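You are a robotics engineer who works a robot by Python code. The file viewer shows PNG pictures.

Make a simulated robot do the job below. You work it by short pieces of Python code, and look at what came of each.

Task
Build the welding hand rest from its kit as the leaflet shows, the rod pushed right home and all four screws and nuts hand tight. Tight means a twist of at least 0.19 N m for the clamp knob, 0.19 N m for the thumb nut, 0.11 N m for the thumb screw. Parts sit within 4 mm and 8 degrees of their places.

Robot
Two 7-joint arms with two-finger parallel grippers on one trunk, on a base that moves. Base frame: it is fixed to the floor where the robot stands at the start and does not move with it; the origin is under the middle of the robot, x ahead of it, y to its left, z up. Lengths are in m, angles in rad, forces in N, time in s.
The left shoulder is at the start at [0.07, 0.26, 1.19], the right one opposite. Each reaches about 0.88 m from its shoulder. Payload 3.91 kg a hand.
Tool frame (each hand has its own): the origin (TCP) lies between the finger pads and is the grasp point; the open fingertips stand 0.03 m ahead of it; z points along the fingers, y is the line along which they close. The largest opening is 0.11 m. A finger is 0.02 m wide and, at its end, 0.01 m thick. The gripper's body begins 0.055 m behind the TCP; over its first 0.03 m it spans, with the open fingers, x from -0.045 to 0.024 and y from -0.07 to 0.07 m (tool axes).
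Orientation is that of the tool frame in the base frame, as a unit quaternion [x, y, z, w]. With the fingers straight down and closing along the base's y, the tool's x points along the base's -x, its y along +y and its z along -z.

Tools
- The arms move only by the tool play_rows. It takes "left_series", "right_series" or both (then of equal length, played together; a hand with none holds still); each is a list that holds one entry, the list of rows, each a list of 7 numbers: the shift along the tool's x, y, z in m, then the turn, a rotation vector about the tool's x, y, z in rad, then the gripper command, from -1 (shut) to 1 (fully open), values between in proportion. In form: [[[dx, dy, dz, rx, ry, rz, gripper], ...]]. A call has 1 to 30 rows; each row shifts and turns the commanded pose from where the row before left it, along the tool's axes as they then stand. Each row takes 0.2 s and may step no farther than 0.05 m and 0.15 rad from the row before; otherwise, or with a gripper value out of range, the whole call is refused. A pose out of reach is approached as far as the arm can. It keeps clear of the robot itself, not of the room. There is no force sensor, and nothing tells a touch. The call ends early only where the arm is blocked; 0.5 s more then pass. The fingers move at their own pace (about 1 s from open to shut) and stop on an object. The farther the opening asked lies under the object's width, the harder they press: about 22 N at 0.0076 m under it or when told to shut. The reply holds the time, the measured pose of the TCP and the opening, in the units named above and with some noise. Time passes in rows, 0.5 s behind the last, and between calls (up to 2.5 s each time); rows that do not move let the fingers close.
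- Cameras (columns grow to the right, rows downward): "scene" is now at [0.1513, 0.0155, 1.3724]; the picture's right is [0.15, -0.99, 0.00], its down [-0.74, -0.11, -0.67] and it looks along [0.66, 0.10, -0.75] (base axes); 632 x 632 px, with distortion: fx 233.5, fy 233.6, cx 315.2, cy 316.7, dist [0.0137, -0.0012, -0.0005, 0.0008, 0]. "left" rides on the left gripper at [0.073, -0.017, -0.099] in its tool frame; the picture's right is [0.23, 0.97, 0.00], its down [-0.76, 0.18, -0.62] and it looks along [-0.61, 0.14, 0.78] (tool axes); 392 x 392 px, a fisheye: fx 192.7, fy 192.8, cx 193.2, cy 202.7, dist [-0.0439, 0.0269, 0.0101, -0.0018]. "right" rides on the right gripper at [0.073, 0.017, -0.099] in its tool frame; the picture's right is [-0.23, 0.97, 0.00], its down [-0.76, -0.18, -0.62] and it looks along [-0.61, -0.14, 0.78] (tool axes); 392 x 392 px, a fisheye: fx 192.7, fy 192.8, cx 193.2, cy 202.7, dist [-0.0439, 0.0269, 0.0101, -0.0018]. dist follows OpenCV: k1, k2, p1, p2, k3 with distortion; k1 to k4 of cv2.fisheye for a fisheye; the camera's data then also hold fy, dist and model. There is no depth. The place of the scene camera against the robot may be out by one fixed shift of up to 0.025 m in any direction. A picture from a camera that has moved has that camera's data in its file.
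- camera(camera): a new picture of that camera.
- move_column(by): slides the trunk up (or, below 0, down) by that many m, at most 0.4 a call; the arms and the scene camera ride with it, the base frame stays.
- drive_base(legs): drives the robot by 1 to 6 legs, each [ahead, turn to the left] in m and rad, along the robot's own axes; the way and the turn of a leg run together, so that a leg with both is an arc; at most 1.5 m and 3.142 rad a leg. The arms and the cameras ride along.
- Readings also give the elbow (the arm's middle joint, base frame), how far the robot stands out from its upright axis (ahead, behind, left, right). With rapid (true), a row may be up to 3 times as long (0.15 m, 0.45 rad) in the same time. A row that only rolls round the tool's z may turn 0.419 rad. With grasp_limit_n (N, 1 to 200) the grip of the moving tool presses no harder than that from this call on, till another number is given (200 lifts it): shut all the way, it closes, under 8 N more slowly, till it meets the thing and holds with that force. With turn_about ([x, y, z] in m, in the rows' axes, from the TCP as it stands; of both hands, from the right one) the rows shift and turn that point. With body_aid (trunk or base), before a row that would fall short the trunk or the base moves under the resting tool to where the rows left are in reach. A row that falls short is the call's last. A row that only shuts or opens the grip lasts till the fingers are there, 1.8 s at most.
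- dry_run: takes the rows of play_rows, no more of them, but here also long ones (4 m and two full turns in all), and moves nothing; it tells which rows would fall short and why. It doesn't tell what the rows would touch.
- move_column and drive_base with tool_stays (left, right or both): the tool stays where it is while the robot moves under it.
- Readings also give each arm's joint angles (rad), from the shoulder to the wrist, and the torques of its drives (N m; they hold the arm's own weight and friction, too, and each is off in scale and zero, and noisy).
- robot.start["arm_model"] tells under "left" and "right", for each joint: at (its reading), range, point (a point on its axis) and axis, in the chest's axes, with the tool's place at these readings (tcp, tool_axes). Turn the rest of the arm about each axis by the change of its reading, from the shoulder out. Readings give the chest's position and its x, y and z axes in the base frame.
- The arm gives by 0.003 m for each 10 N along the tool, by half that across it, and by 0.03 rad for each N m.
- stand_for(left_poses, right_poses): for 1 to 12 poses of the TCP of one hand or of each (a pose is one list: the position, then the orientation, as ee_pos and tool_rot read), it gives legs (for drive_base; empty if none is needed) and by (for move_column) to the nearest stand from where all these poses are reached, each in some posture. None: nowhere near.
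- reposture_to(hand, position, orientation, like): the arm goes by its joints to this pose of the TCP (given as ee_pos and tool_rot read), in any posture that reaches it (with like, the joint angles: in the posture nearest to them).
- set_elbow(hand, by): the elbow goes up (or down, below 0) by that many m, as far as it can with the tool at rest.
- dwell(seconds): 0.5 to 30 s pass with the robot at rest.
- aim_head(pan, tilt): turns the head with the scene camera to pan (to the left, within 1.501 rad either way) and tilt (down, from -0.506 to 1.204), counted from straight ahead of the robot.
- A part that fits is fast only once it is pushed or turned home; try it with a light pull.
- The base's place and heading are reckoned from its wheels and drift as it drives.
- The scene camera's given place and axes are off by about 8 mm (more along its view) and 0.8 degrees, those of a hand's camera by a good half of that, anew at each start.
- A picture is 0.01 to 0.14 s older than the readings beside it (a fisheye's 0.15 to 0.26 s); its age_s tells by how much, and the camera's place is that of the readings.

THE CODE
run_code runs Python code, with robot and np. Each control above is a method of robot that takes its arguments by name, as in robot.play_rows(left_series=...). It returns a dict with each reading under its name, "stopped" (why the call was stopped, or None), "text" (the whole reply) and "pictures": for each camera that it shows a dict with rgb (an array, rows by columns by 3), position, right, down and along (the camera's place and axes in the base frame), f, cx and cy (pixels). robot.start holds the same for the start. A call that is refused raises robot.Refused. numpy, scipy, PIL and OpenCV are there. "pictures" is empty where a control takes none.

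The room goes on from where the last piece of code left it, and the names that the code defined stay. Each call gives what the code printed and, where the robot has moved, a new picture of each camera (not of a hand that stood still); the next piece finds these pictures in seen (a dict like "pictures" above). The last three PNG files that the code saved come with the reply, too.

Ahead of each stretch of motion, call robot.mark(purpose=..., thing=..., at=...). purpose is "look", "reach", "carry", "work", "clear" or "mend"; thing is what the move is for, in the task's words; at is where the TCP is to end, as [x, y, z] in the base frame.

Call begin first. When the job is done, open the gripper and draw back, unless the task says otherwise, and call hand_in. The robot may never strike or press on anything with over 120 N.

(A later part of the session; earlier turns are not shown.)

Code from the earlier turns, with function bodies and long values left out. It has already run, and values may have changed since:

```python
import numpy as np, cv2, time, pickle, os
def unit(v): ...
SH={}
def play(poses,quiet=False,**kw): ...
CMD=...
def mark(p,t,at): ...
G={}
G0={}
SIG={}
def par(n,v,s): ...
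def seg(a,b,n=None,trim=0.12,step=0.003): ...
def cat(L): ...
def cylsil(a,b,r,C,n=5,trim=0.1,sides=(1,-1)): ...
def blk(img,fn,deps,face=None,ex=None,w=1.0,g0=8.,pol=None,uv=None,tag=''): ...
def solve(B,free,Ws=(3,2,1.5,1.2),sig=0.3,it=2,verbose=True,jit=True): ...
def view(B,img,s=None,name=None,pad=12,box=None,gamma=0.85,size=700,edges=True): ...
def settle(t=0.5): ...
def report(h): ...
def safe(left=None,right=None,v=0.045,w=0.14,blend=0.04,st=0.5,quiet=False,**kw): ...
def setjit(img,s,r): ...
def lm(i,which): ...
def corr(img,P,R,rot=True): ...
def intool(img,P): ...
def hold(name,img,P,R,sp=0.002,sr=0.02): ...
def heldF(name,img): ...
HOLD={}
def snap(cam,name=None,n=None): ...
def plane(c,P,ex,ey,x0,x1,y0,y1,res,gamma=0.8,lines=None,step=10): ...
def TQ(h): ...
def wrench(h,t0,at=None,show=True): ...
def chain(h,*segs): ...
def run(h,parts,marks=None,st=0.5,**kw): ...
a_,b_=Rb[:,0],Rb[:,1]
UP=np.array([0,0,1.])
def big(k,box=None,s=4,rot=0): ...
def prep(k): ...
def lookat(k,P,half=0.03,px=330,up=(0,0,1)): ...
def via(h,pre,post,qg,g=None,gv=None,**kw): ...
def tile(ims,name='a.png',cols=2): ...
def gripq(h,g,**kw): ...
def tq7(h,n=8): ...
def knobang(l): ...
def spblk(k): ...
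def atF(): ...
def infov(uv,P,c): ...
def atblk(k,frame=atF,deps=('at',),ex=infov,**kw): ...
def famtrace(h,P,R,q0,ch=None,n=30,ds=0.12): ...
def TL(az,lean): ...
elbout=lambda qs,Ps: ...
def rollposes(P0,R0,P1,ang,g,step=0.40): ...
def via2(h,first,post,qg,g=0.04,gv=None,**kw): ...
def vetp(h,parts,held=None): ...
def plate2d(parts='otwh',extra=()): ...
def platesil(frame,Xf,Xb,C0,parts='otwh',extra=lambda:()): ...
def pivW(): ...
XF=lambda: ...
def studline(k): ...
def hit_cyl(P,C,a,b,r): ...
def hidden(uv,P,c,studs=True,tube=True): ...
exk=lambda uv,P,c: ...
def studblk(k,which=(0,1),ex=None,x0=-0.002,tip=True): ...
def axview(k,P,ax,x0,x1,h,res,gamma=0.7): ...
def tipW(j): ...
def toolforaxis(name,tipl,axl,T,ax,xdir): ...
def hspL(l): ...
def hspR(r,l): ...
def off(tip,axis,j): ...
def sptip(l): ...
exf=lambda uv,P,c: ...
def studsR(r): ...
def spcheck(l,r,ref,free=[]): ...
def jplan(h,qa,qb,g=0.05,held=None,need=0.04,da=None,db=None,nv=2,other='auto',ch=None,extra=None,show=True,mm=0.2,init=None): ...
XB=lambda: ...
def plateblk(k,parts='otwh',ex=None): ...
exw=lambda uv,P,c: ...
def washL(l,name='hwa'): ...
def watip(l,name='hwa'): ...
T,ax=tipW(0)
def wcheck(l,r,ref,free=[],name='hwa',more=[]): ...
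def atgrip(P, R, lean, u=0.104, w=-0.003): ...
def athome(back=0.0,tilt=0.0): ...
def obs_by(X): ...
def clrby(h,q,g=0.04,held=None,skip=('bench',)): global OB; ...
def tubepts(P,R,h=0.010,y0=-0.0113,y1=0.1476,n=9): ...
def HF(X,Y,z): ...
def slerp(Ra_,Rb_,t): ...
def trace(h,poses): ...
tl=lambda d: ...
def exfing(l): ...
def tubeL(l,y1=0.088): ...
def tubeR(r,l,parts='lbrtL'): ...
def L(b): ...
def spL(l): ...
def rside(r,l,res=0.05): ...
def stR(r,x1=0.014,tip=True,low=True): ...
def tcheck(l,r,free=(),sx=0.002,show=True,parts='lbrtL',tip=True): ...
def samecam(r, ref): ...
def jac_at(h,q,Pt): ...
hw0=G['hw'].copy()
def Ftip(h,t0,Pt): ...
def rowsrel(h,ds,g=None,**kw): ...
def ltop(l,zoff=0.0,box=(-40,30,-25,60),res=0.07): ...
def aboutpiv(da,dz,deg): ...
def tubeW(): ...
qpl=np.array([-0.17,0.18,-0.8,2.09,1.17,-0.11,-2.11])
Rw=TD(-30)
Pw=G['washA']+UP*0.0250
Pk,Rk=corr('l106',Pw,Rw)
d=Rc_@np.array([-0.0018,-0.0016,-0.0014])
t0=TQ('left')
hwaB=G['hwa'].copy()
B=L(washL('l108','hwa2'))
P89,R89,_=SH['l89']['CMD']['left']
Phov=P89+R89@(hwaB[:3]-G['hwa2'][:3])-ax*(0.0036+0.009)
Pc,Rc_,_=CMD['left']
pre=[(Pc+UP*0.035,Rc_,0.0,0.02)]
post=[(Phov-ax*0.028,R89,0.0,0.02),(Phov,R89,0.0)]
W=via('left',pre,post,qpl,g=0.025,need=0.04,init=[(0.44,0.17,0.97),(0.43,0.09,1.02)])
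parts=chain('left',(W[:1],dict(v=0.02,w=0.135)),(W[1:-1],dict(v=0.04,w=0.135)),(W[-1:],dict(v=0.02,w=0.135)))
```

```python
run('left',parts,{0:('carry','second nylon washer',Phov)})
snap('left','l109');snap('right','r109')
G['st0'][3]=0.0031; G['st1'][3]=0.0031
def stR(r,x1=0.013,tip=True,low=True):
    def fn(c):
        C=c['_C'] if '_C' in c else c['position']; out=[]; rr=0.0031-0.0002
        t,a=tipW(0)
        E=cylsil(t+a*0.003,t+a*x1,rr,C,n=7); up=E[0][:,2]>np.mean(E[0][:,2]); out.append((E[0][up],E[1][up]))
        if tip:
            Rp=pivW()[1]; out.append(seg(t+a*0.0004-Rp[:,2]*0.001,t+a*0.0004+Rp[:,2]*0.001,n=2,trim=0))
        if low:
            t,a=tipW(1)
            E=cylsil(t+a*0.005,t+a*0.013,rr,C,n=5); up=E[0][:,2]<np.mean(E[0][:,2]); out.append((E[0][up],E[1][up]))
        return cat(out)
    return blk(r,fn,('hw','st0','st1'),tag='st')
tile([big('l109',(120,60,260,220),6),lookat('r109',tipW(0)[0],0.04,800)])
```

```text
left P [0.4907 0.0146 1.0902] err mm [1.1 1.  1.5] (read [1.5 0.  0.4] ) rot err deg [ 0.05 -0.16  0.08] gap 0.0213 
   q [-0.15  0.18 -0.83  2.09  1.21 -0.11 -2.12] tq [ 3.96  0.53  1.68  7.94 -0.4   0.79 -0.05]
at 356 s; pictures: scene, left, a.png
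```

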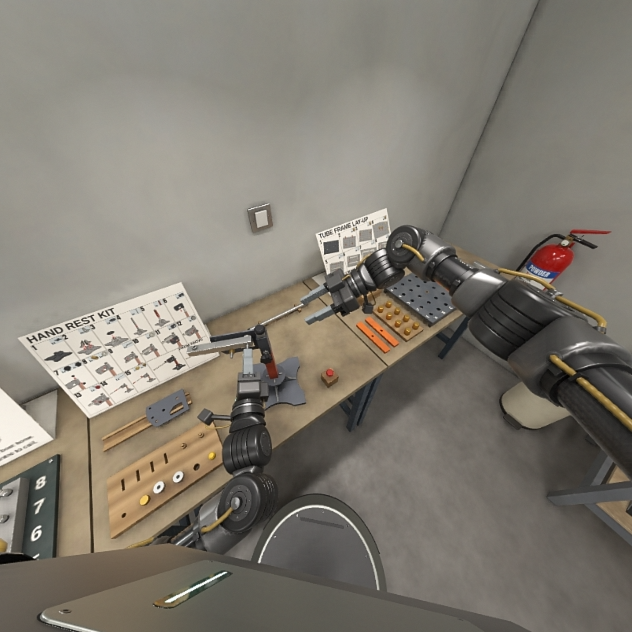

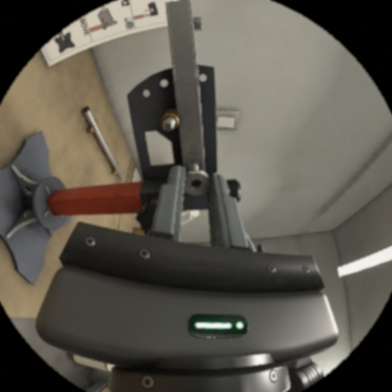

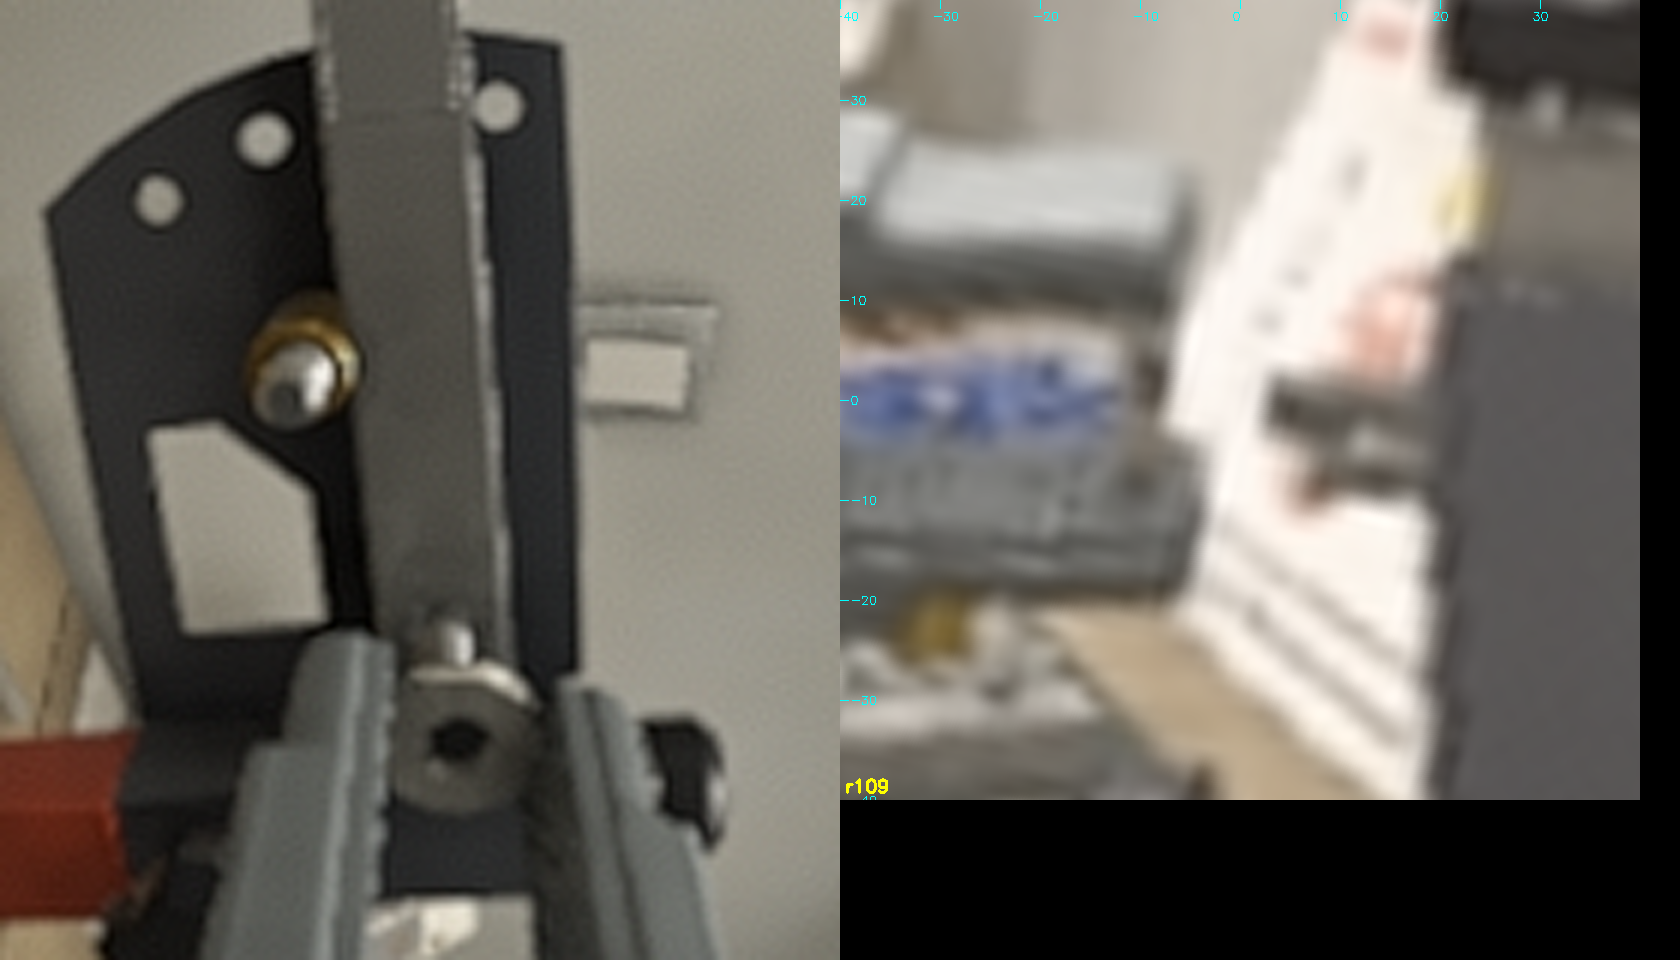

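```python
def raybox(C,X,P,R,lo,hi):
    o=(C-P)@R; d=(X-P)@R-o
    with np.errstate(divide='ignore',invalid='ignore'):
        t1=(lo-o)/d; t2=(hi-o)/d
    tn=np.nanmax(np.minimum(t1,t2),axis=1); tf=np.nanmin(np.maximum(t1,t2),axis=1)
    return (tn<tf)&(tf>0)&(tn<0.995)
def camC(c): return c['_C'] if '_C' in c else c['position']
def extube(uv,P,c):
    return raybox(camC(c),P,*tubeW(),np.array([-0.0115,-0.013,-0.014]),np.array([0.0115,0.15,0.012]))
def wchk(l,r,name='hwa2',free=(),show=True):
    setjit(l,0.003,0.002)
    B=L(plateblk(l,ex=lambda uv,P,c: exw(uv,P,c)|extube(uv,P,c)|infov(uv,P,c)))+L(washL(l,name))
    solve(B,list(free))
    t,a=watip(l,name); o=off(t,a,0)
    if show:
        tile([view(B,l,box=(120,50,260,220),size=900),big(l,(170,155,225,210),14),lookat(r,tipW(0)[0],0.03,500)],cols=3)
    return o
G['hw']=hw0.copy()
o=wchk('l89','r89','hwa',show=False)
o=wchk('l109','r109',free=['hwa2'])
```

```text
l89 pl 64/76 0.38 |  18/20 0.49
at stud tip (a,b,z) [ 3.22 -0.08  0.11] tilt b,z [1.22 0.4 ]
hwa2       [-0.55  0.51 25.03  0.23  1.31  0.  ] +- [0.31 0.16 0.46 4.96 4.87 0.1 ]
  l109 pl 69/76 0.30 |  17/20 0.55
at stud tip (a,b,z) [-8.94 -0.71  1.77] tilt b,z [-0.02  0.19]
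at 356 s; pictures: a.png
```

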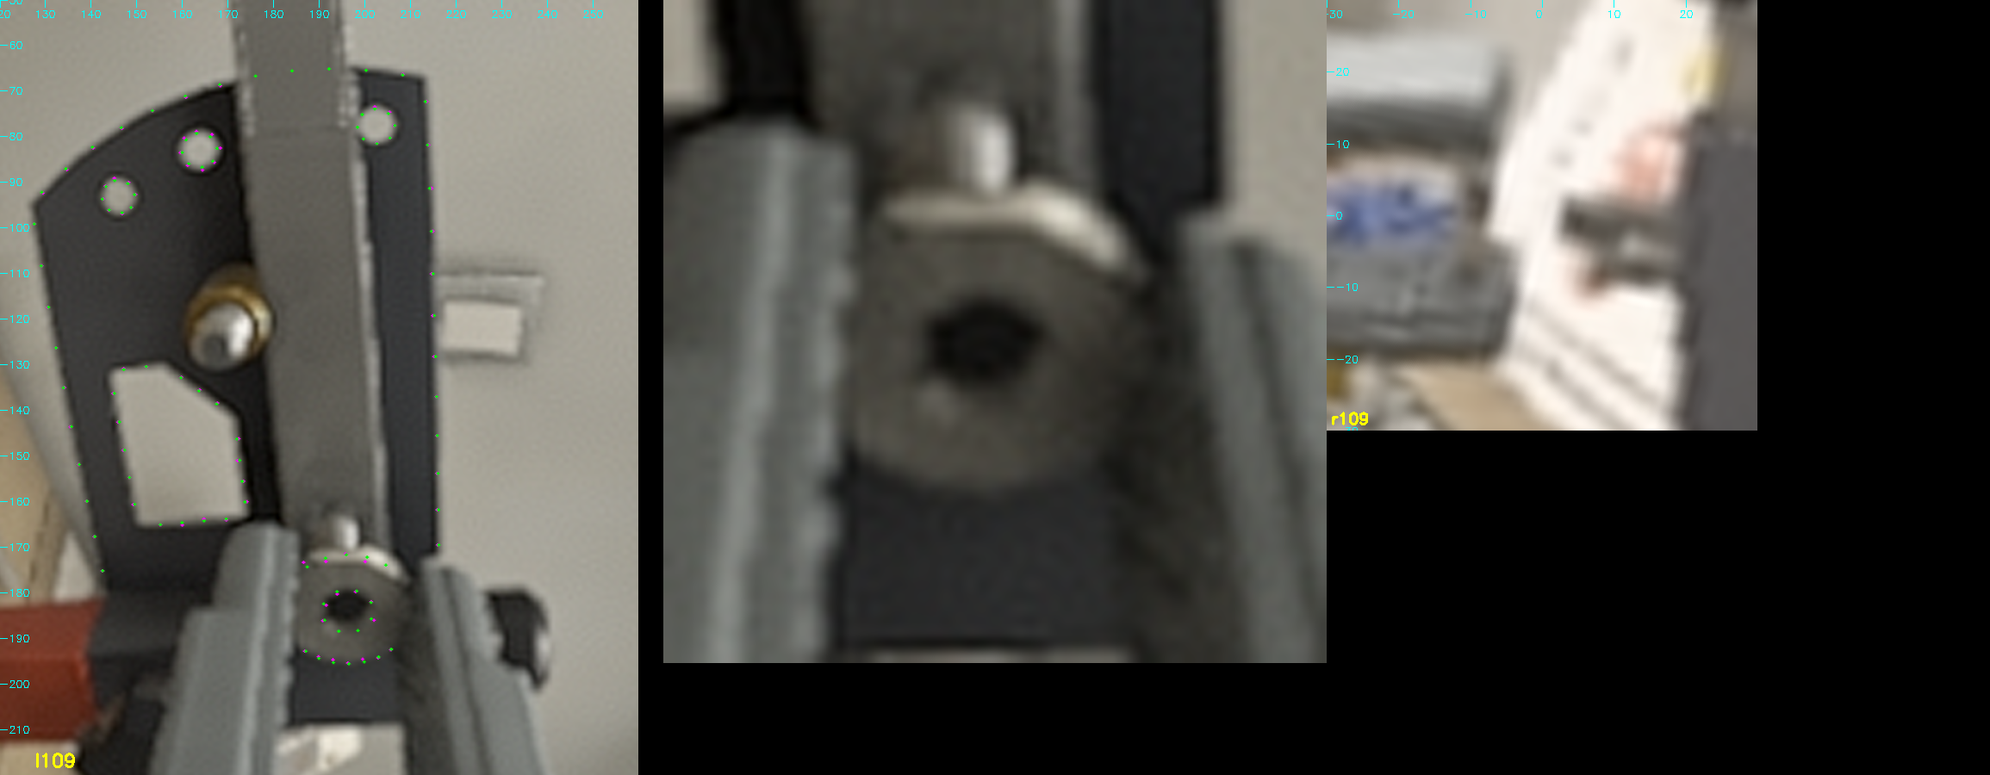

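```python
t0=TQ('left')
Rp=pivW()[1]
mark('carry','second nylon washer',CMD['left'][0]+Rp@[0.0145,0.0005,-0.0014])
rowsrel('left',[(2,0.3,-0.8),(4.5,0.5,-1.4),(7,0.5,-1.4),(9,0.5,-1.4),(11,0.5,-1.4),(13,0.5,-1.4),(14.5,0.5,-1.4)])
settle(); report('left')
F=Ftip('left',t0,tipW(0)[0])
snap('left','l110');snap('right','r110')
o=wchk('l110','r110')
```

```text
left P [0.5051 0.0126 1.0867] err mm [ 1.  -0.1 -0.5] (read [ 0.9 -1.3 -0.7] ) rot err deg [ 0.03 -0.08 -0.04] gap 0.0213 
   q [-0.12  0.19 -0.81  2.06  1.19 -0.14 -2.09] tq [ 4.65  0.36  1.91  8.15 -0.4   0.81 -0.03]
   F (a,b,z) [ 0.1  -0.07  0.14] res [ 0.57 -0.18  0.2   0.15  0.01 -0.03 -0.  ]
  l110 pl 64/76 0.26 |  20/20 0.54
at stud tip (a,b,z) [ 6.1  -1.01 -0.69] tilt b,z [-0.08  0.18]
at 358 s; pictures: scene, left, a.png
```

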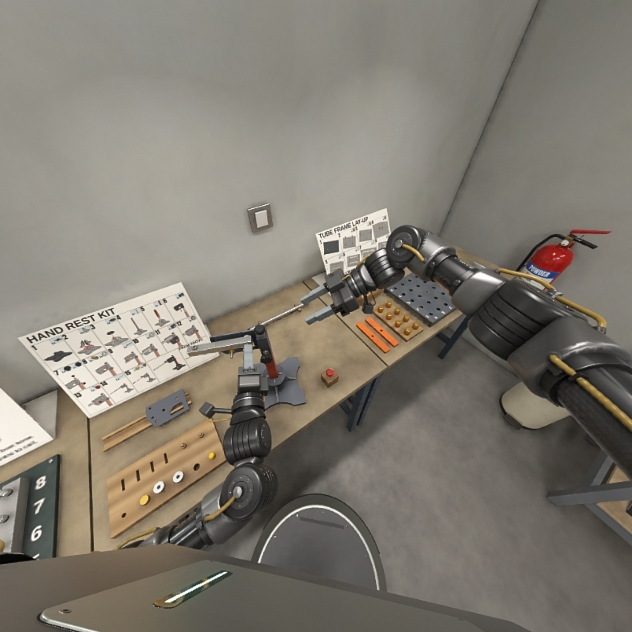

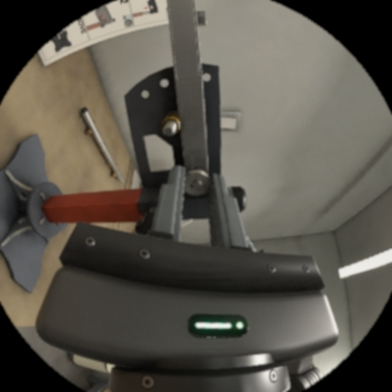

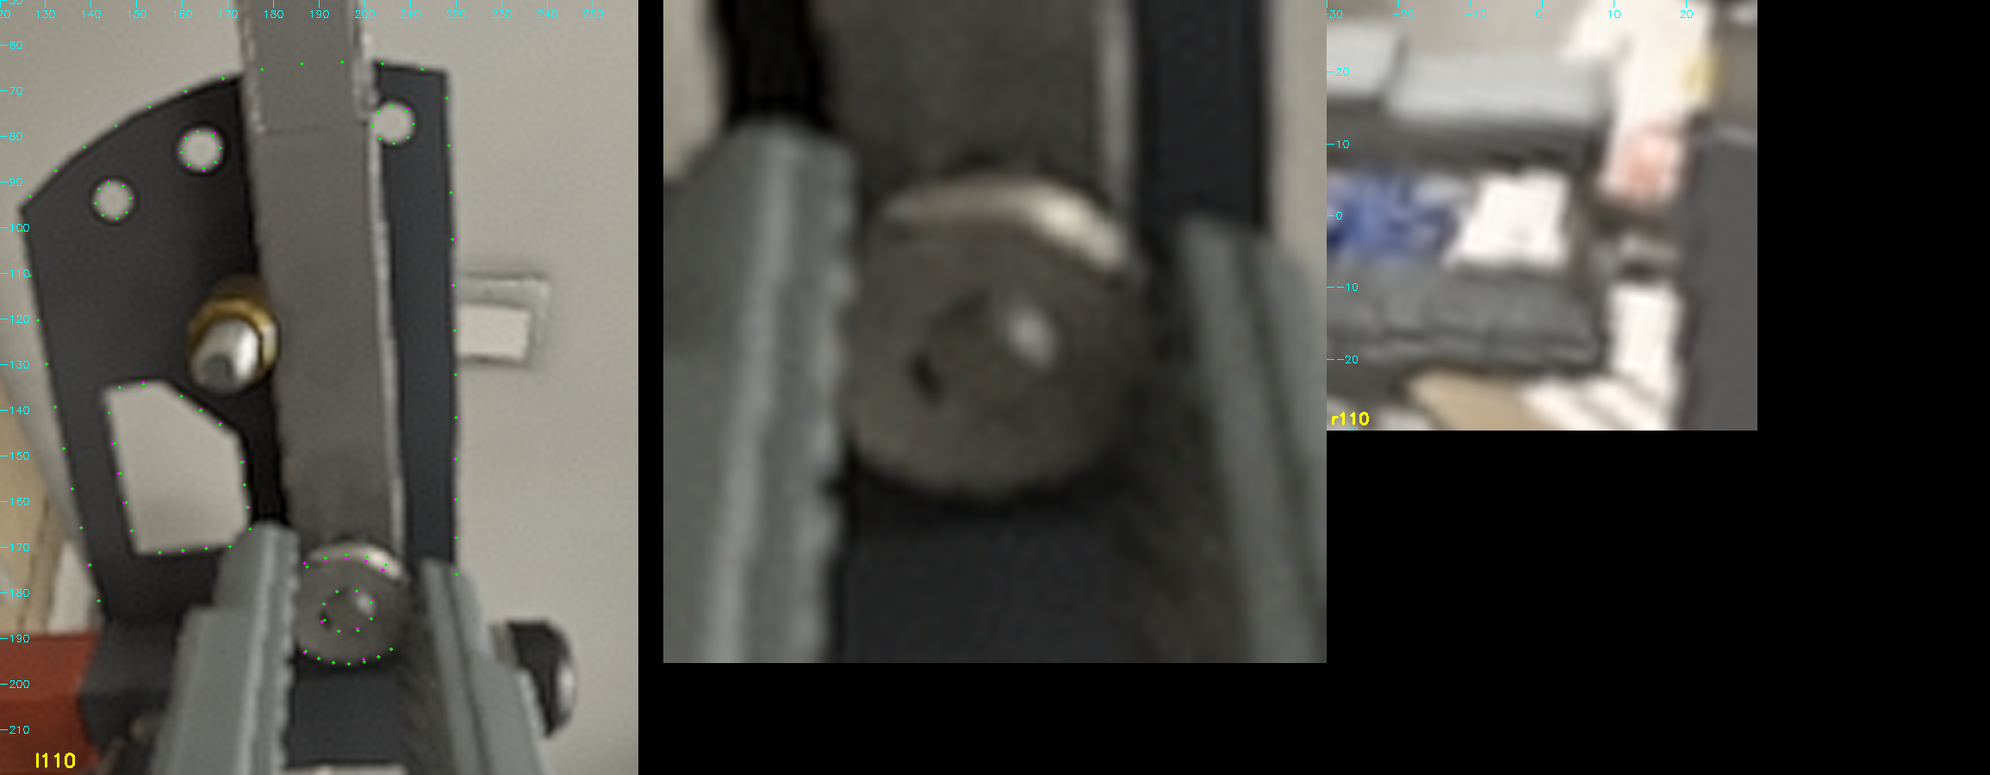

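```python
t0=TQ('left')
mark('carry','second nylon washer',CMD['left'][0]+Rp@[0.014,0.0008,0.0008])
rowsrel('left',[(2,0.5,0.5),(4,0.8,0.8),(6,0.8,0.8),(8,0.8,0.8),(10,0.8,0.8),(12,0.8,0.8),(14,0.8,0.8)])
settle(); report('left')
F=Ftip('left',t0,tipW(0)[0]+Rp[:,0]*0.018)
snap('left','l111');snap('right','r111')
o=wchk('l111','r111')
```

```text
left P [0.5173 0.0119 1.0891] err mm [-0.8 -0.2  1.1] (read [-1.2 -0.  -0.1] ) rot err deg [-0.02 -0.03 -0.03] gap 0.0213 
   q [-0.1   0.2  -0.79  2.05  1.18 -0.16 -2.07] tq [ 6.93  1.24  3.9   7.91 -0.11  0.8  -0.06]
   F (a,b,z) [ 0.03  1.27 -0.06] res [ 2.47  0.55  1.52 -0.21 -0.06 -0.03 -0.01]
  l111 pl 60/76 0.27 |  16/20 0.70
at stud tip (a,b,z) [16.67  0.05 -0.07] tilt b,z [-0.13  0.2 ]
at 360 s; pictures: scene, left, a.png
```

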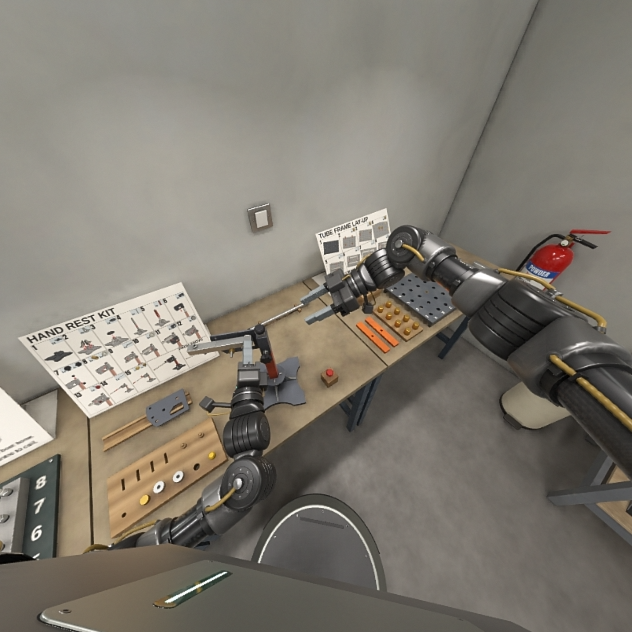

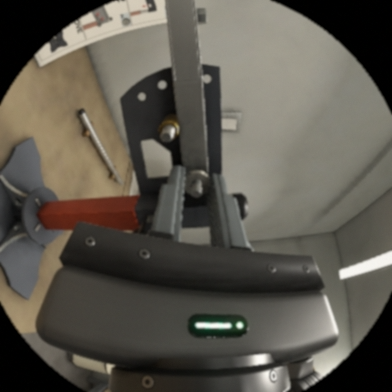

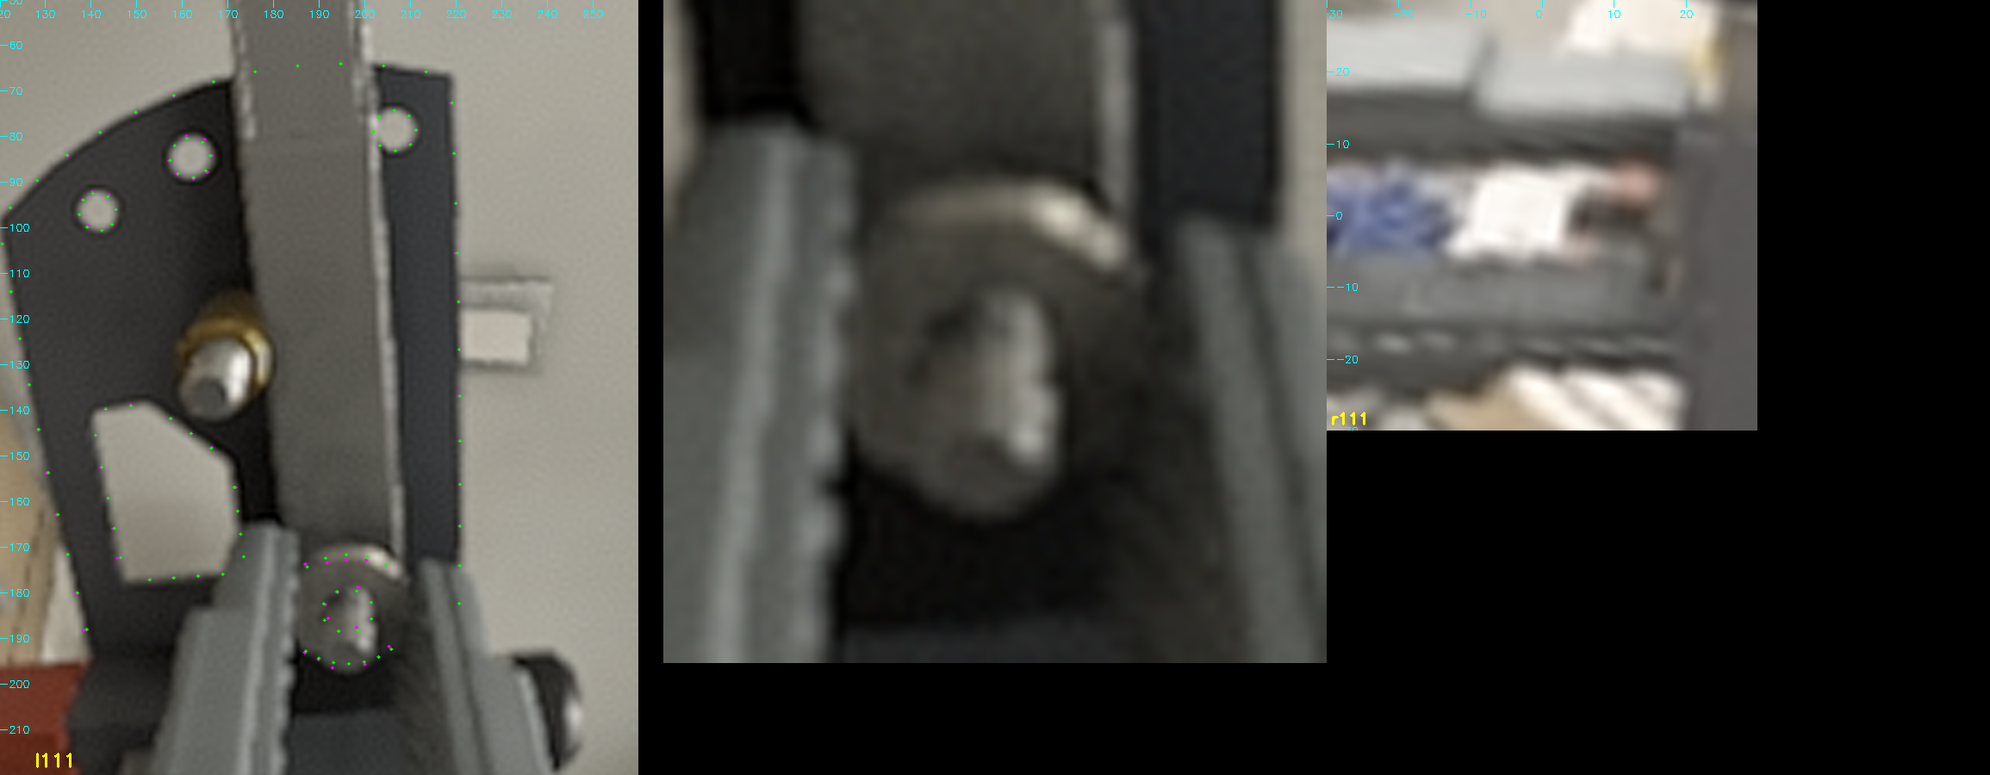

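```python
wrench('left',t0,at=tipW(0)[0]+Rp[:,0]*0.015)
mark('carry','second nylon washer',CMD['left'][0]+Rp@[-0.0015,-0.0002,0.0005])
rowsrel('left',[(-1,0,0.3),(-1.5,0,0.7),(-1.5,-0.5,0.8),(-1.5,-1.0,0.6),(-1.5,-0.4,0.5),(-1.5,0.4,0.5),(-1.5,-0.2,0.5)])
settle(); report('left')
wrench('left',t0,at=tipW(0)[0]+Rp[:,0]*0.015)
snap('left','l112');snap('right','r112')
o=wchk('l112','r112',show=False)
tile([big('l111',(170,155,225,210),12),big('l112',(170,155,225,210),12),lookat('r111',tipW(0)[0]+ax*0.01,0.02,660),lookat('r112',tipW(0)[0]+ax*0.01,0.02,660)],cols=2)
```

```text
push N [ 7.4  0.1 -0.2] Nm [0.03 0.01 0.01] dtq [ 2.28  0.88  1.99 -0.24  0.29 -0.01 -0.03]
left P [0.5173 0.0115 1.0895] err mm [ 0.6 -0.5  1.1] (read [ 0.2 -0.3 -0.2] ) rot err deg [ 0.02 -0.02  0.07] gap 0.0213 
   q [-0.1   0.2  -0.79  2.05  1.18 -0.16 -2.08] tq [ 6.53  0.43  3.05  8.04 -0.42  0.84 -0.03]
   push N [ 5.1 -0.7  0.2] Nm [-0.    0.01  0.02] dtq [ 1.88  0.07  1.14 -0.11 -0.02  0.03  0.  ]
  l112 pl 62/76 0.33 |  17/20 0.61
at stud tip (a,b,z) [16.73 -0.3   0.36] tilt b,z [0.01 0.19]
at 362 s; pictures: scene, a.png
```

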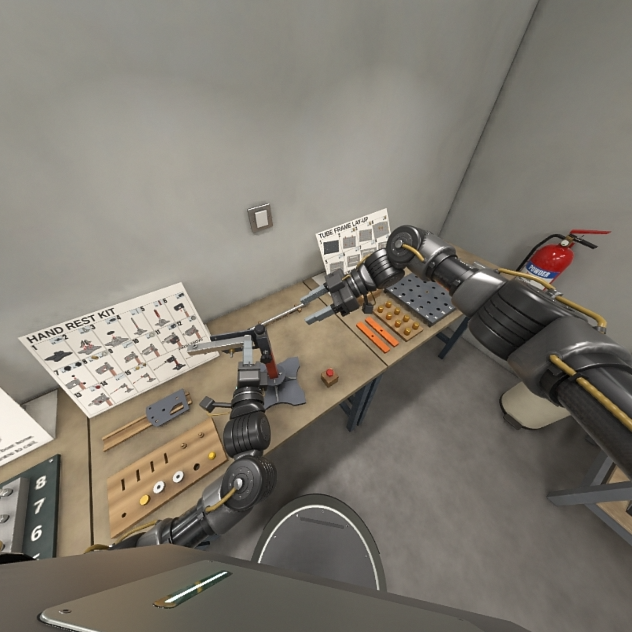

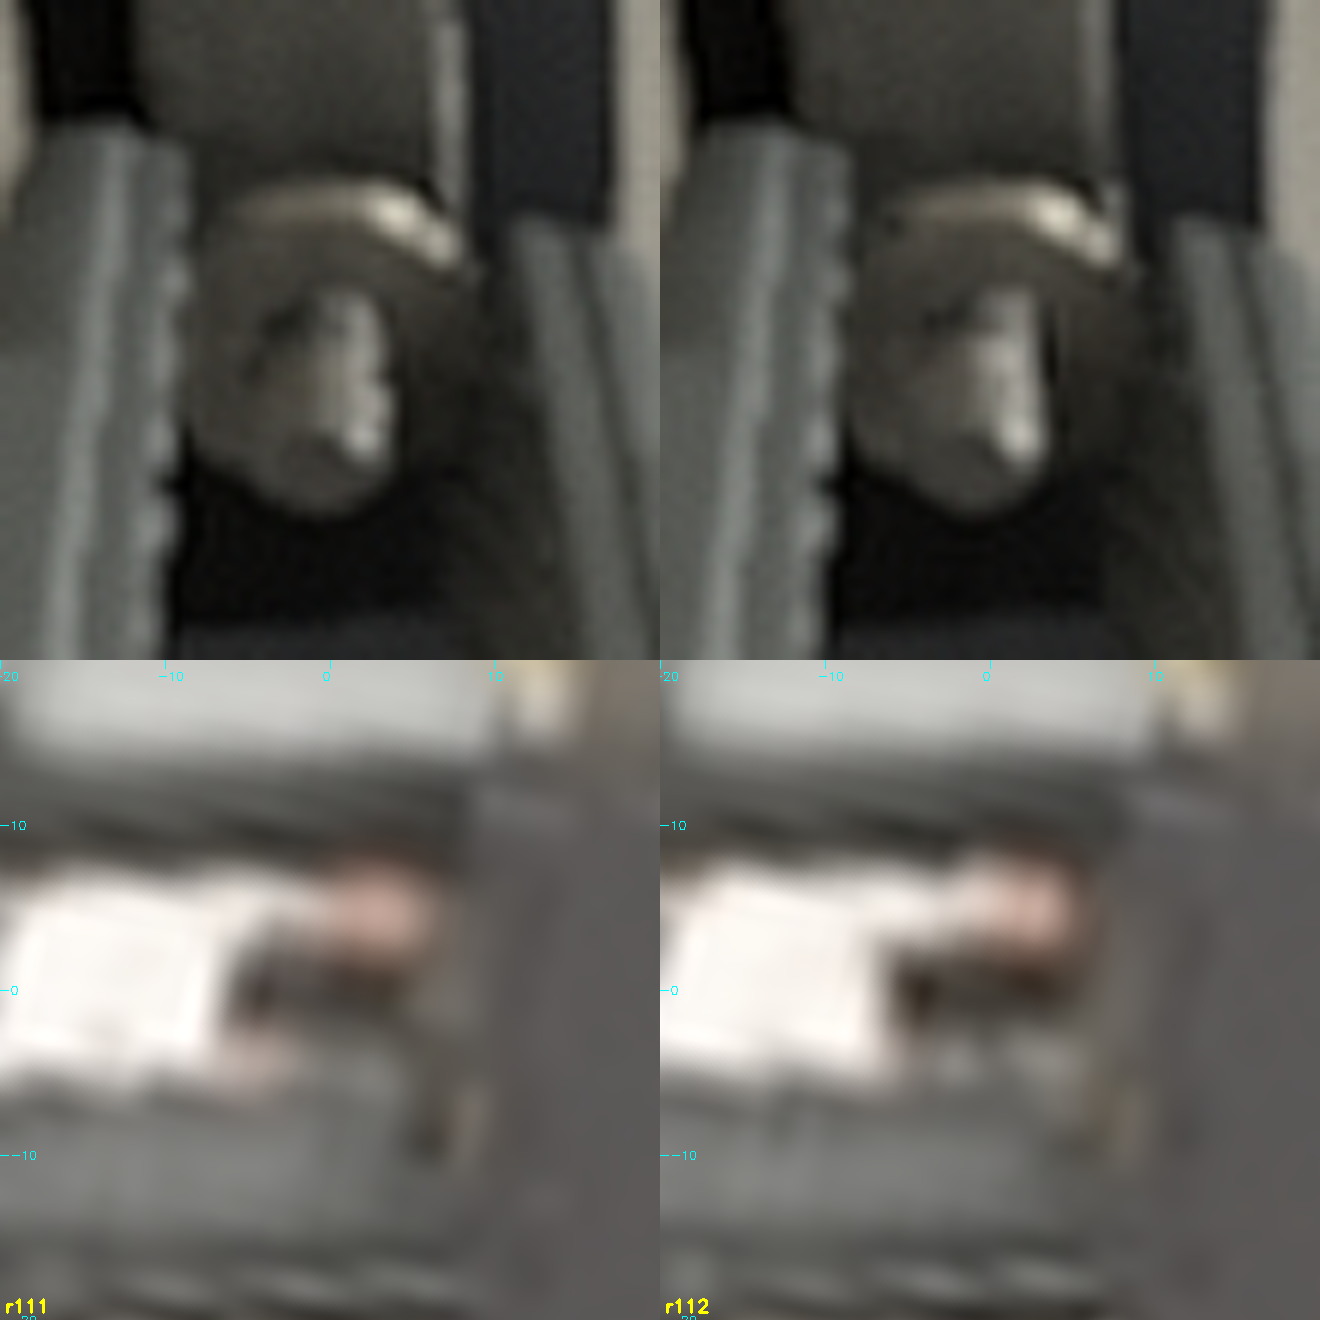

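```python
def wdirect(l,name,prot,res=0.04):
    prep(l); P,R=heldF(name,l)
    e1=Rp[:,1]-R[:,2]*(R[:,2]@Rp[:,1]); e1=unit(e1); e2=np.cross(R[:,2],e1)
    th=np.linspace(0,2*np.pi,40)
    ims=[]
    for off_,rs in ((0,(4.4,11.2)),(-prot,(2.3,3.1))):
        im=plane(SH[l],P+R[:,2]*off_,-e1,e2,-13,13,-13,13,res,gamma=0.55,step=2)
        im=np.ascontiguousarray(np.array(im))
        for r_ in rs:
            for t in th: cv2.circle(im,(int((13+r_*np.cos(t))/res),int((13+r_*np.sin(t))/res)),1,(255,0,0),-1)
        ims.append(im)
    return ims
import cv2
print(type(plane(SH['l111'],Pw,a_,b_,-5,5,-5,5,0.1)))
ims=wdirect('l111','hwa2',0.0112)+wdirect('l112','hwa2',0.0112)
from PIL import Image
tile([Image.fromarray(i) for i in ims] if not isinstance(plane(SH['l111'],Pw,a_,b_,-5,5,-5,5,0.1),np.ndarray) else ims)
```

```text
<class 'numpy.ndarray'>
at 362 s; pictures: a.png
```

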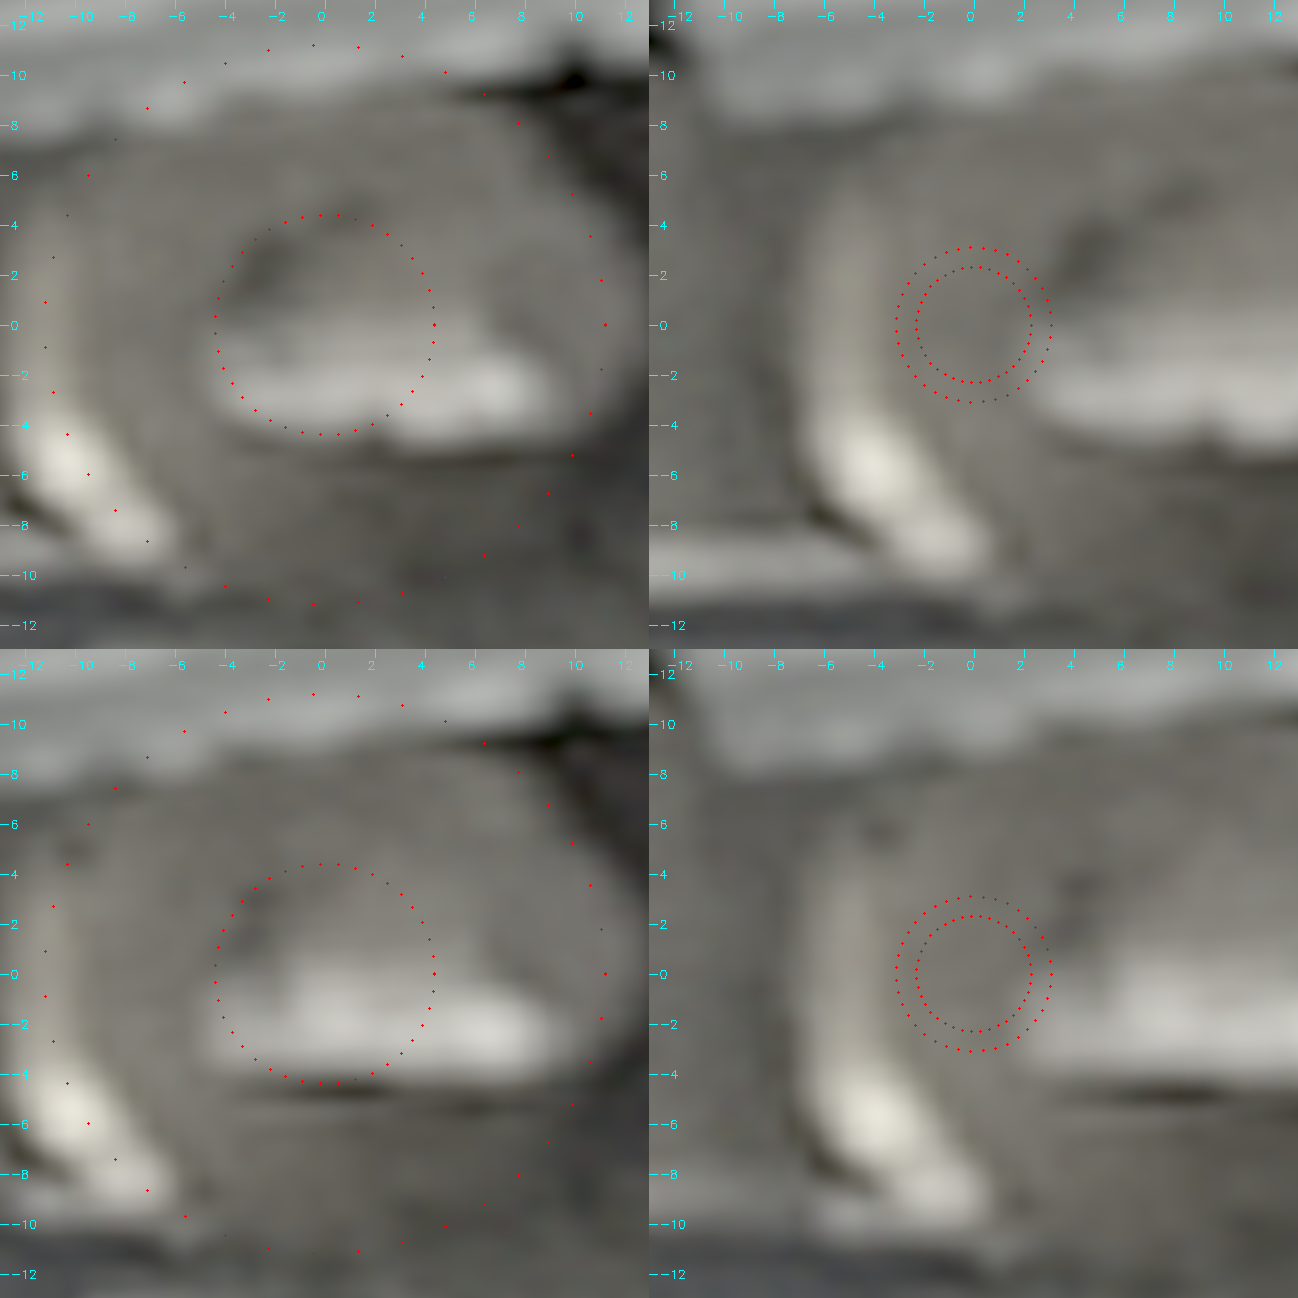

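```python
mark('carry','second nylon washer',CMD['left'][0]+Rp@[0.001,-0.0008,0.0])
rowsrel('left',[(-1.5,0,0),(-2.5,-0.3,0),(-2.5,-0.9,-0.1),(-1.7,-1.0,-0.1),(-1.0,-0.9,-0.1),(-0.5,-0.8,-0.1),(0,-0.8,-0.1)])
settle(); report('left')
wrench('left',t0,at=tipW(0)[0]+Rp[:,0]*0.015)
snap('left','l113');snap('right','r113')
o=wchk('l113','r113',show=False)
tile([big('l112',(170,155,225,210),12),big('l113',(170,155,225,210),12),lookat('r112',tipW(0)[0]+ax*0.01,0.02,660),lookat('r113',tipW(0)[0]+ax*0.01,0.02,660)],cols=2)
```

```text
left P [0.5177 0.0115 1.0891] err mm [1.1 0.3 0.7] (read [ 0.2 -1.2  0.2] ) rot err deg [ 0.   -0.06  0.06] gap 0.0213 
   q [-0.1   0.19 -0.8   2.05  1.18 -0.16 -2.08] tq [ 5.78  0.29  2.34  8.05 -0.39  0.81 -0.03]
   push N [ 2.3 -0.3  0. ] Nm [-0.    0.    0.03] dtq [ 1.13 -0.07  0.43 -0.1   0.01  0.    0.  ]
  l113 pl 62/76 0.27 |  19/20 0.66
at stud tip (a,b,z) [17.05 -1.61  0.07] tilt b,z [-0.09  0.19]
at 364 s; pictures: scene, a.png
```

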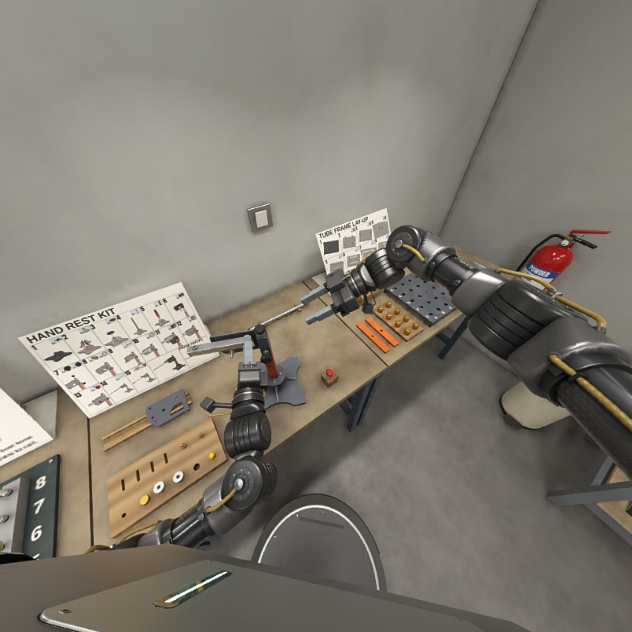

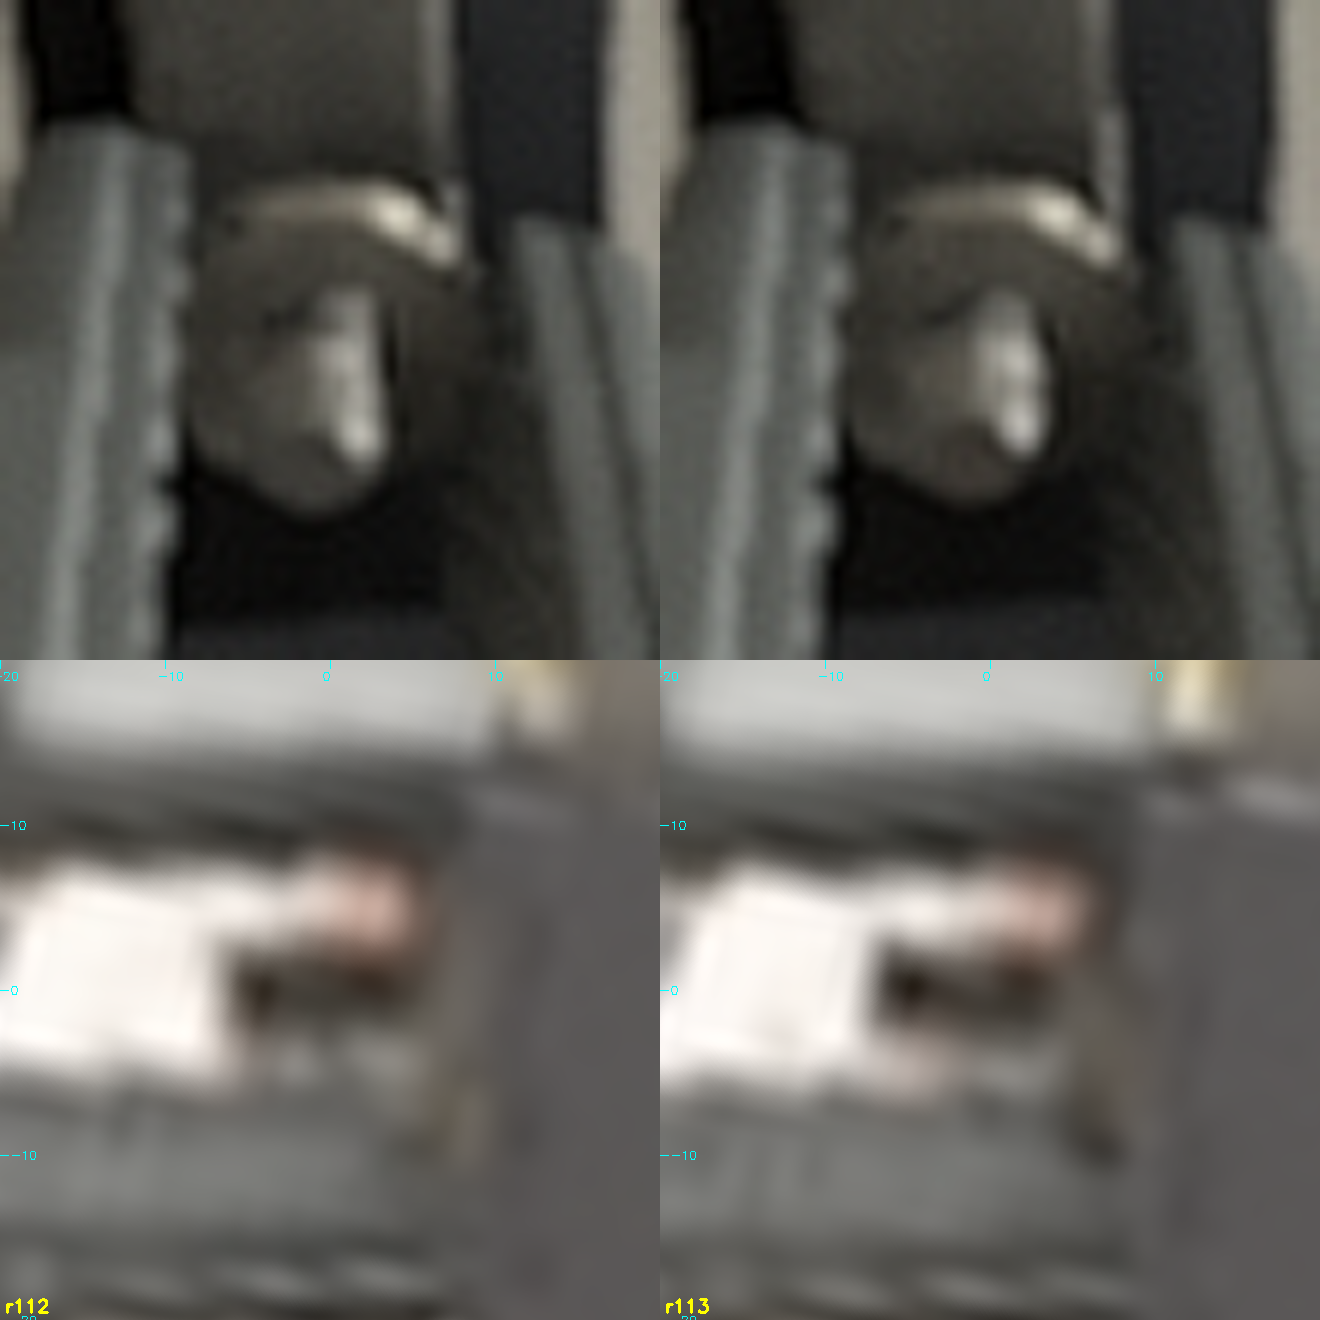

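```python
mark('carry','second nylon washer',CMD['left'][0]+Rp@[0.0005,0.0008,0.0])
rowsrel('left',[(0,0.25,0),(0.1,0.45,0.1),(0.2,0.6,0.1),(0.3,0.75,0),(0.5,0.8,0)])
settle(); report('left')
wrench('left',t0,at=tipW(0)[0]+Rp[:,0]*0.015)
snap('left','l114');snap('right','r114')
o=wchk('l114','r114',show=False)
tile([big('l113',(170,155,225,210),12),big('l114',(170,155,225,210),12),lookat('r113',tipW(0)[0]+ax*0.01,0.02,660),lookat('r114',tipW(0)[0]+ax*0.01,0.02,660)],cols=2)
```

```text
left P [0.5178 0.0122 1.088 ] err mm [ 0.7  0.2 -0.4] (read [ 0.9 -1.4  0.4] ) rot err deg [0.09 0.   0.04] gap 0.0213 
   q [-0.1   0.2  -0.79  2.05  1.18 -0.16 -2.08] tq [ 6.07  0.81  3.25  8.   -0.18  0.88 -0.02]
   push N [4.6 0.3 0.1] Nm [-0.01 -0.    0.01] dtq [ 1.42  0.45  1.34 -0.15  0.22  0.07  0.01]
  l114 pl 62/76 0.33 |  17/20 0.60
at stud tip (a,b,z) [16.77 -0.51  0.55] tilt b,z [-0.05  0.17]
at 366 s; pictures: scene, a.png
```

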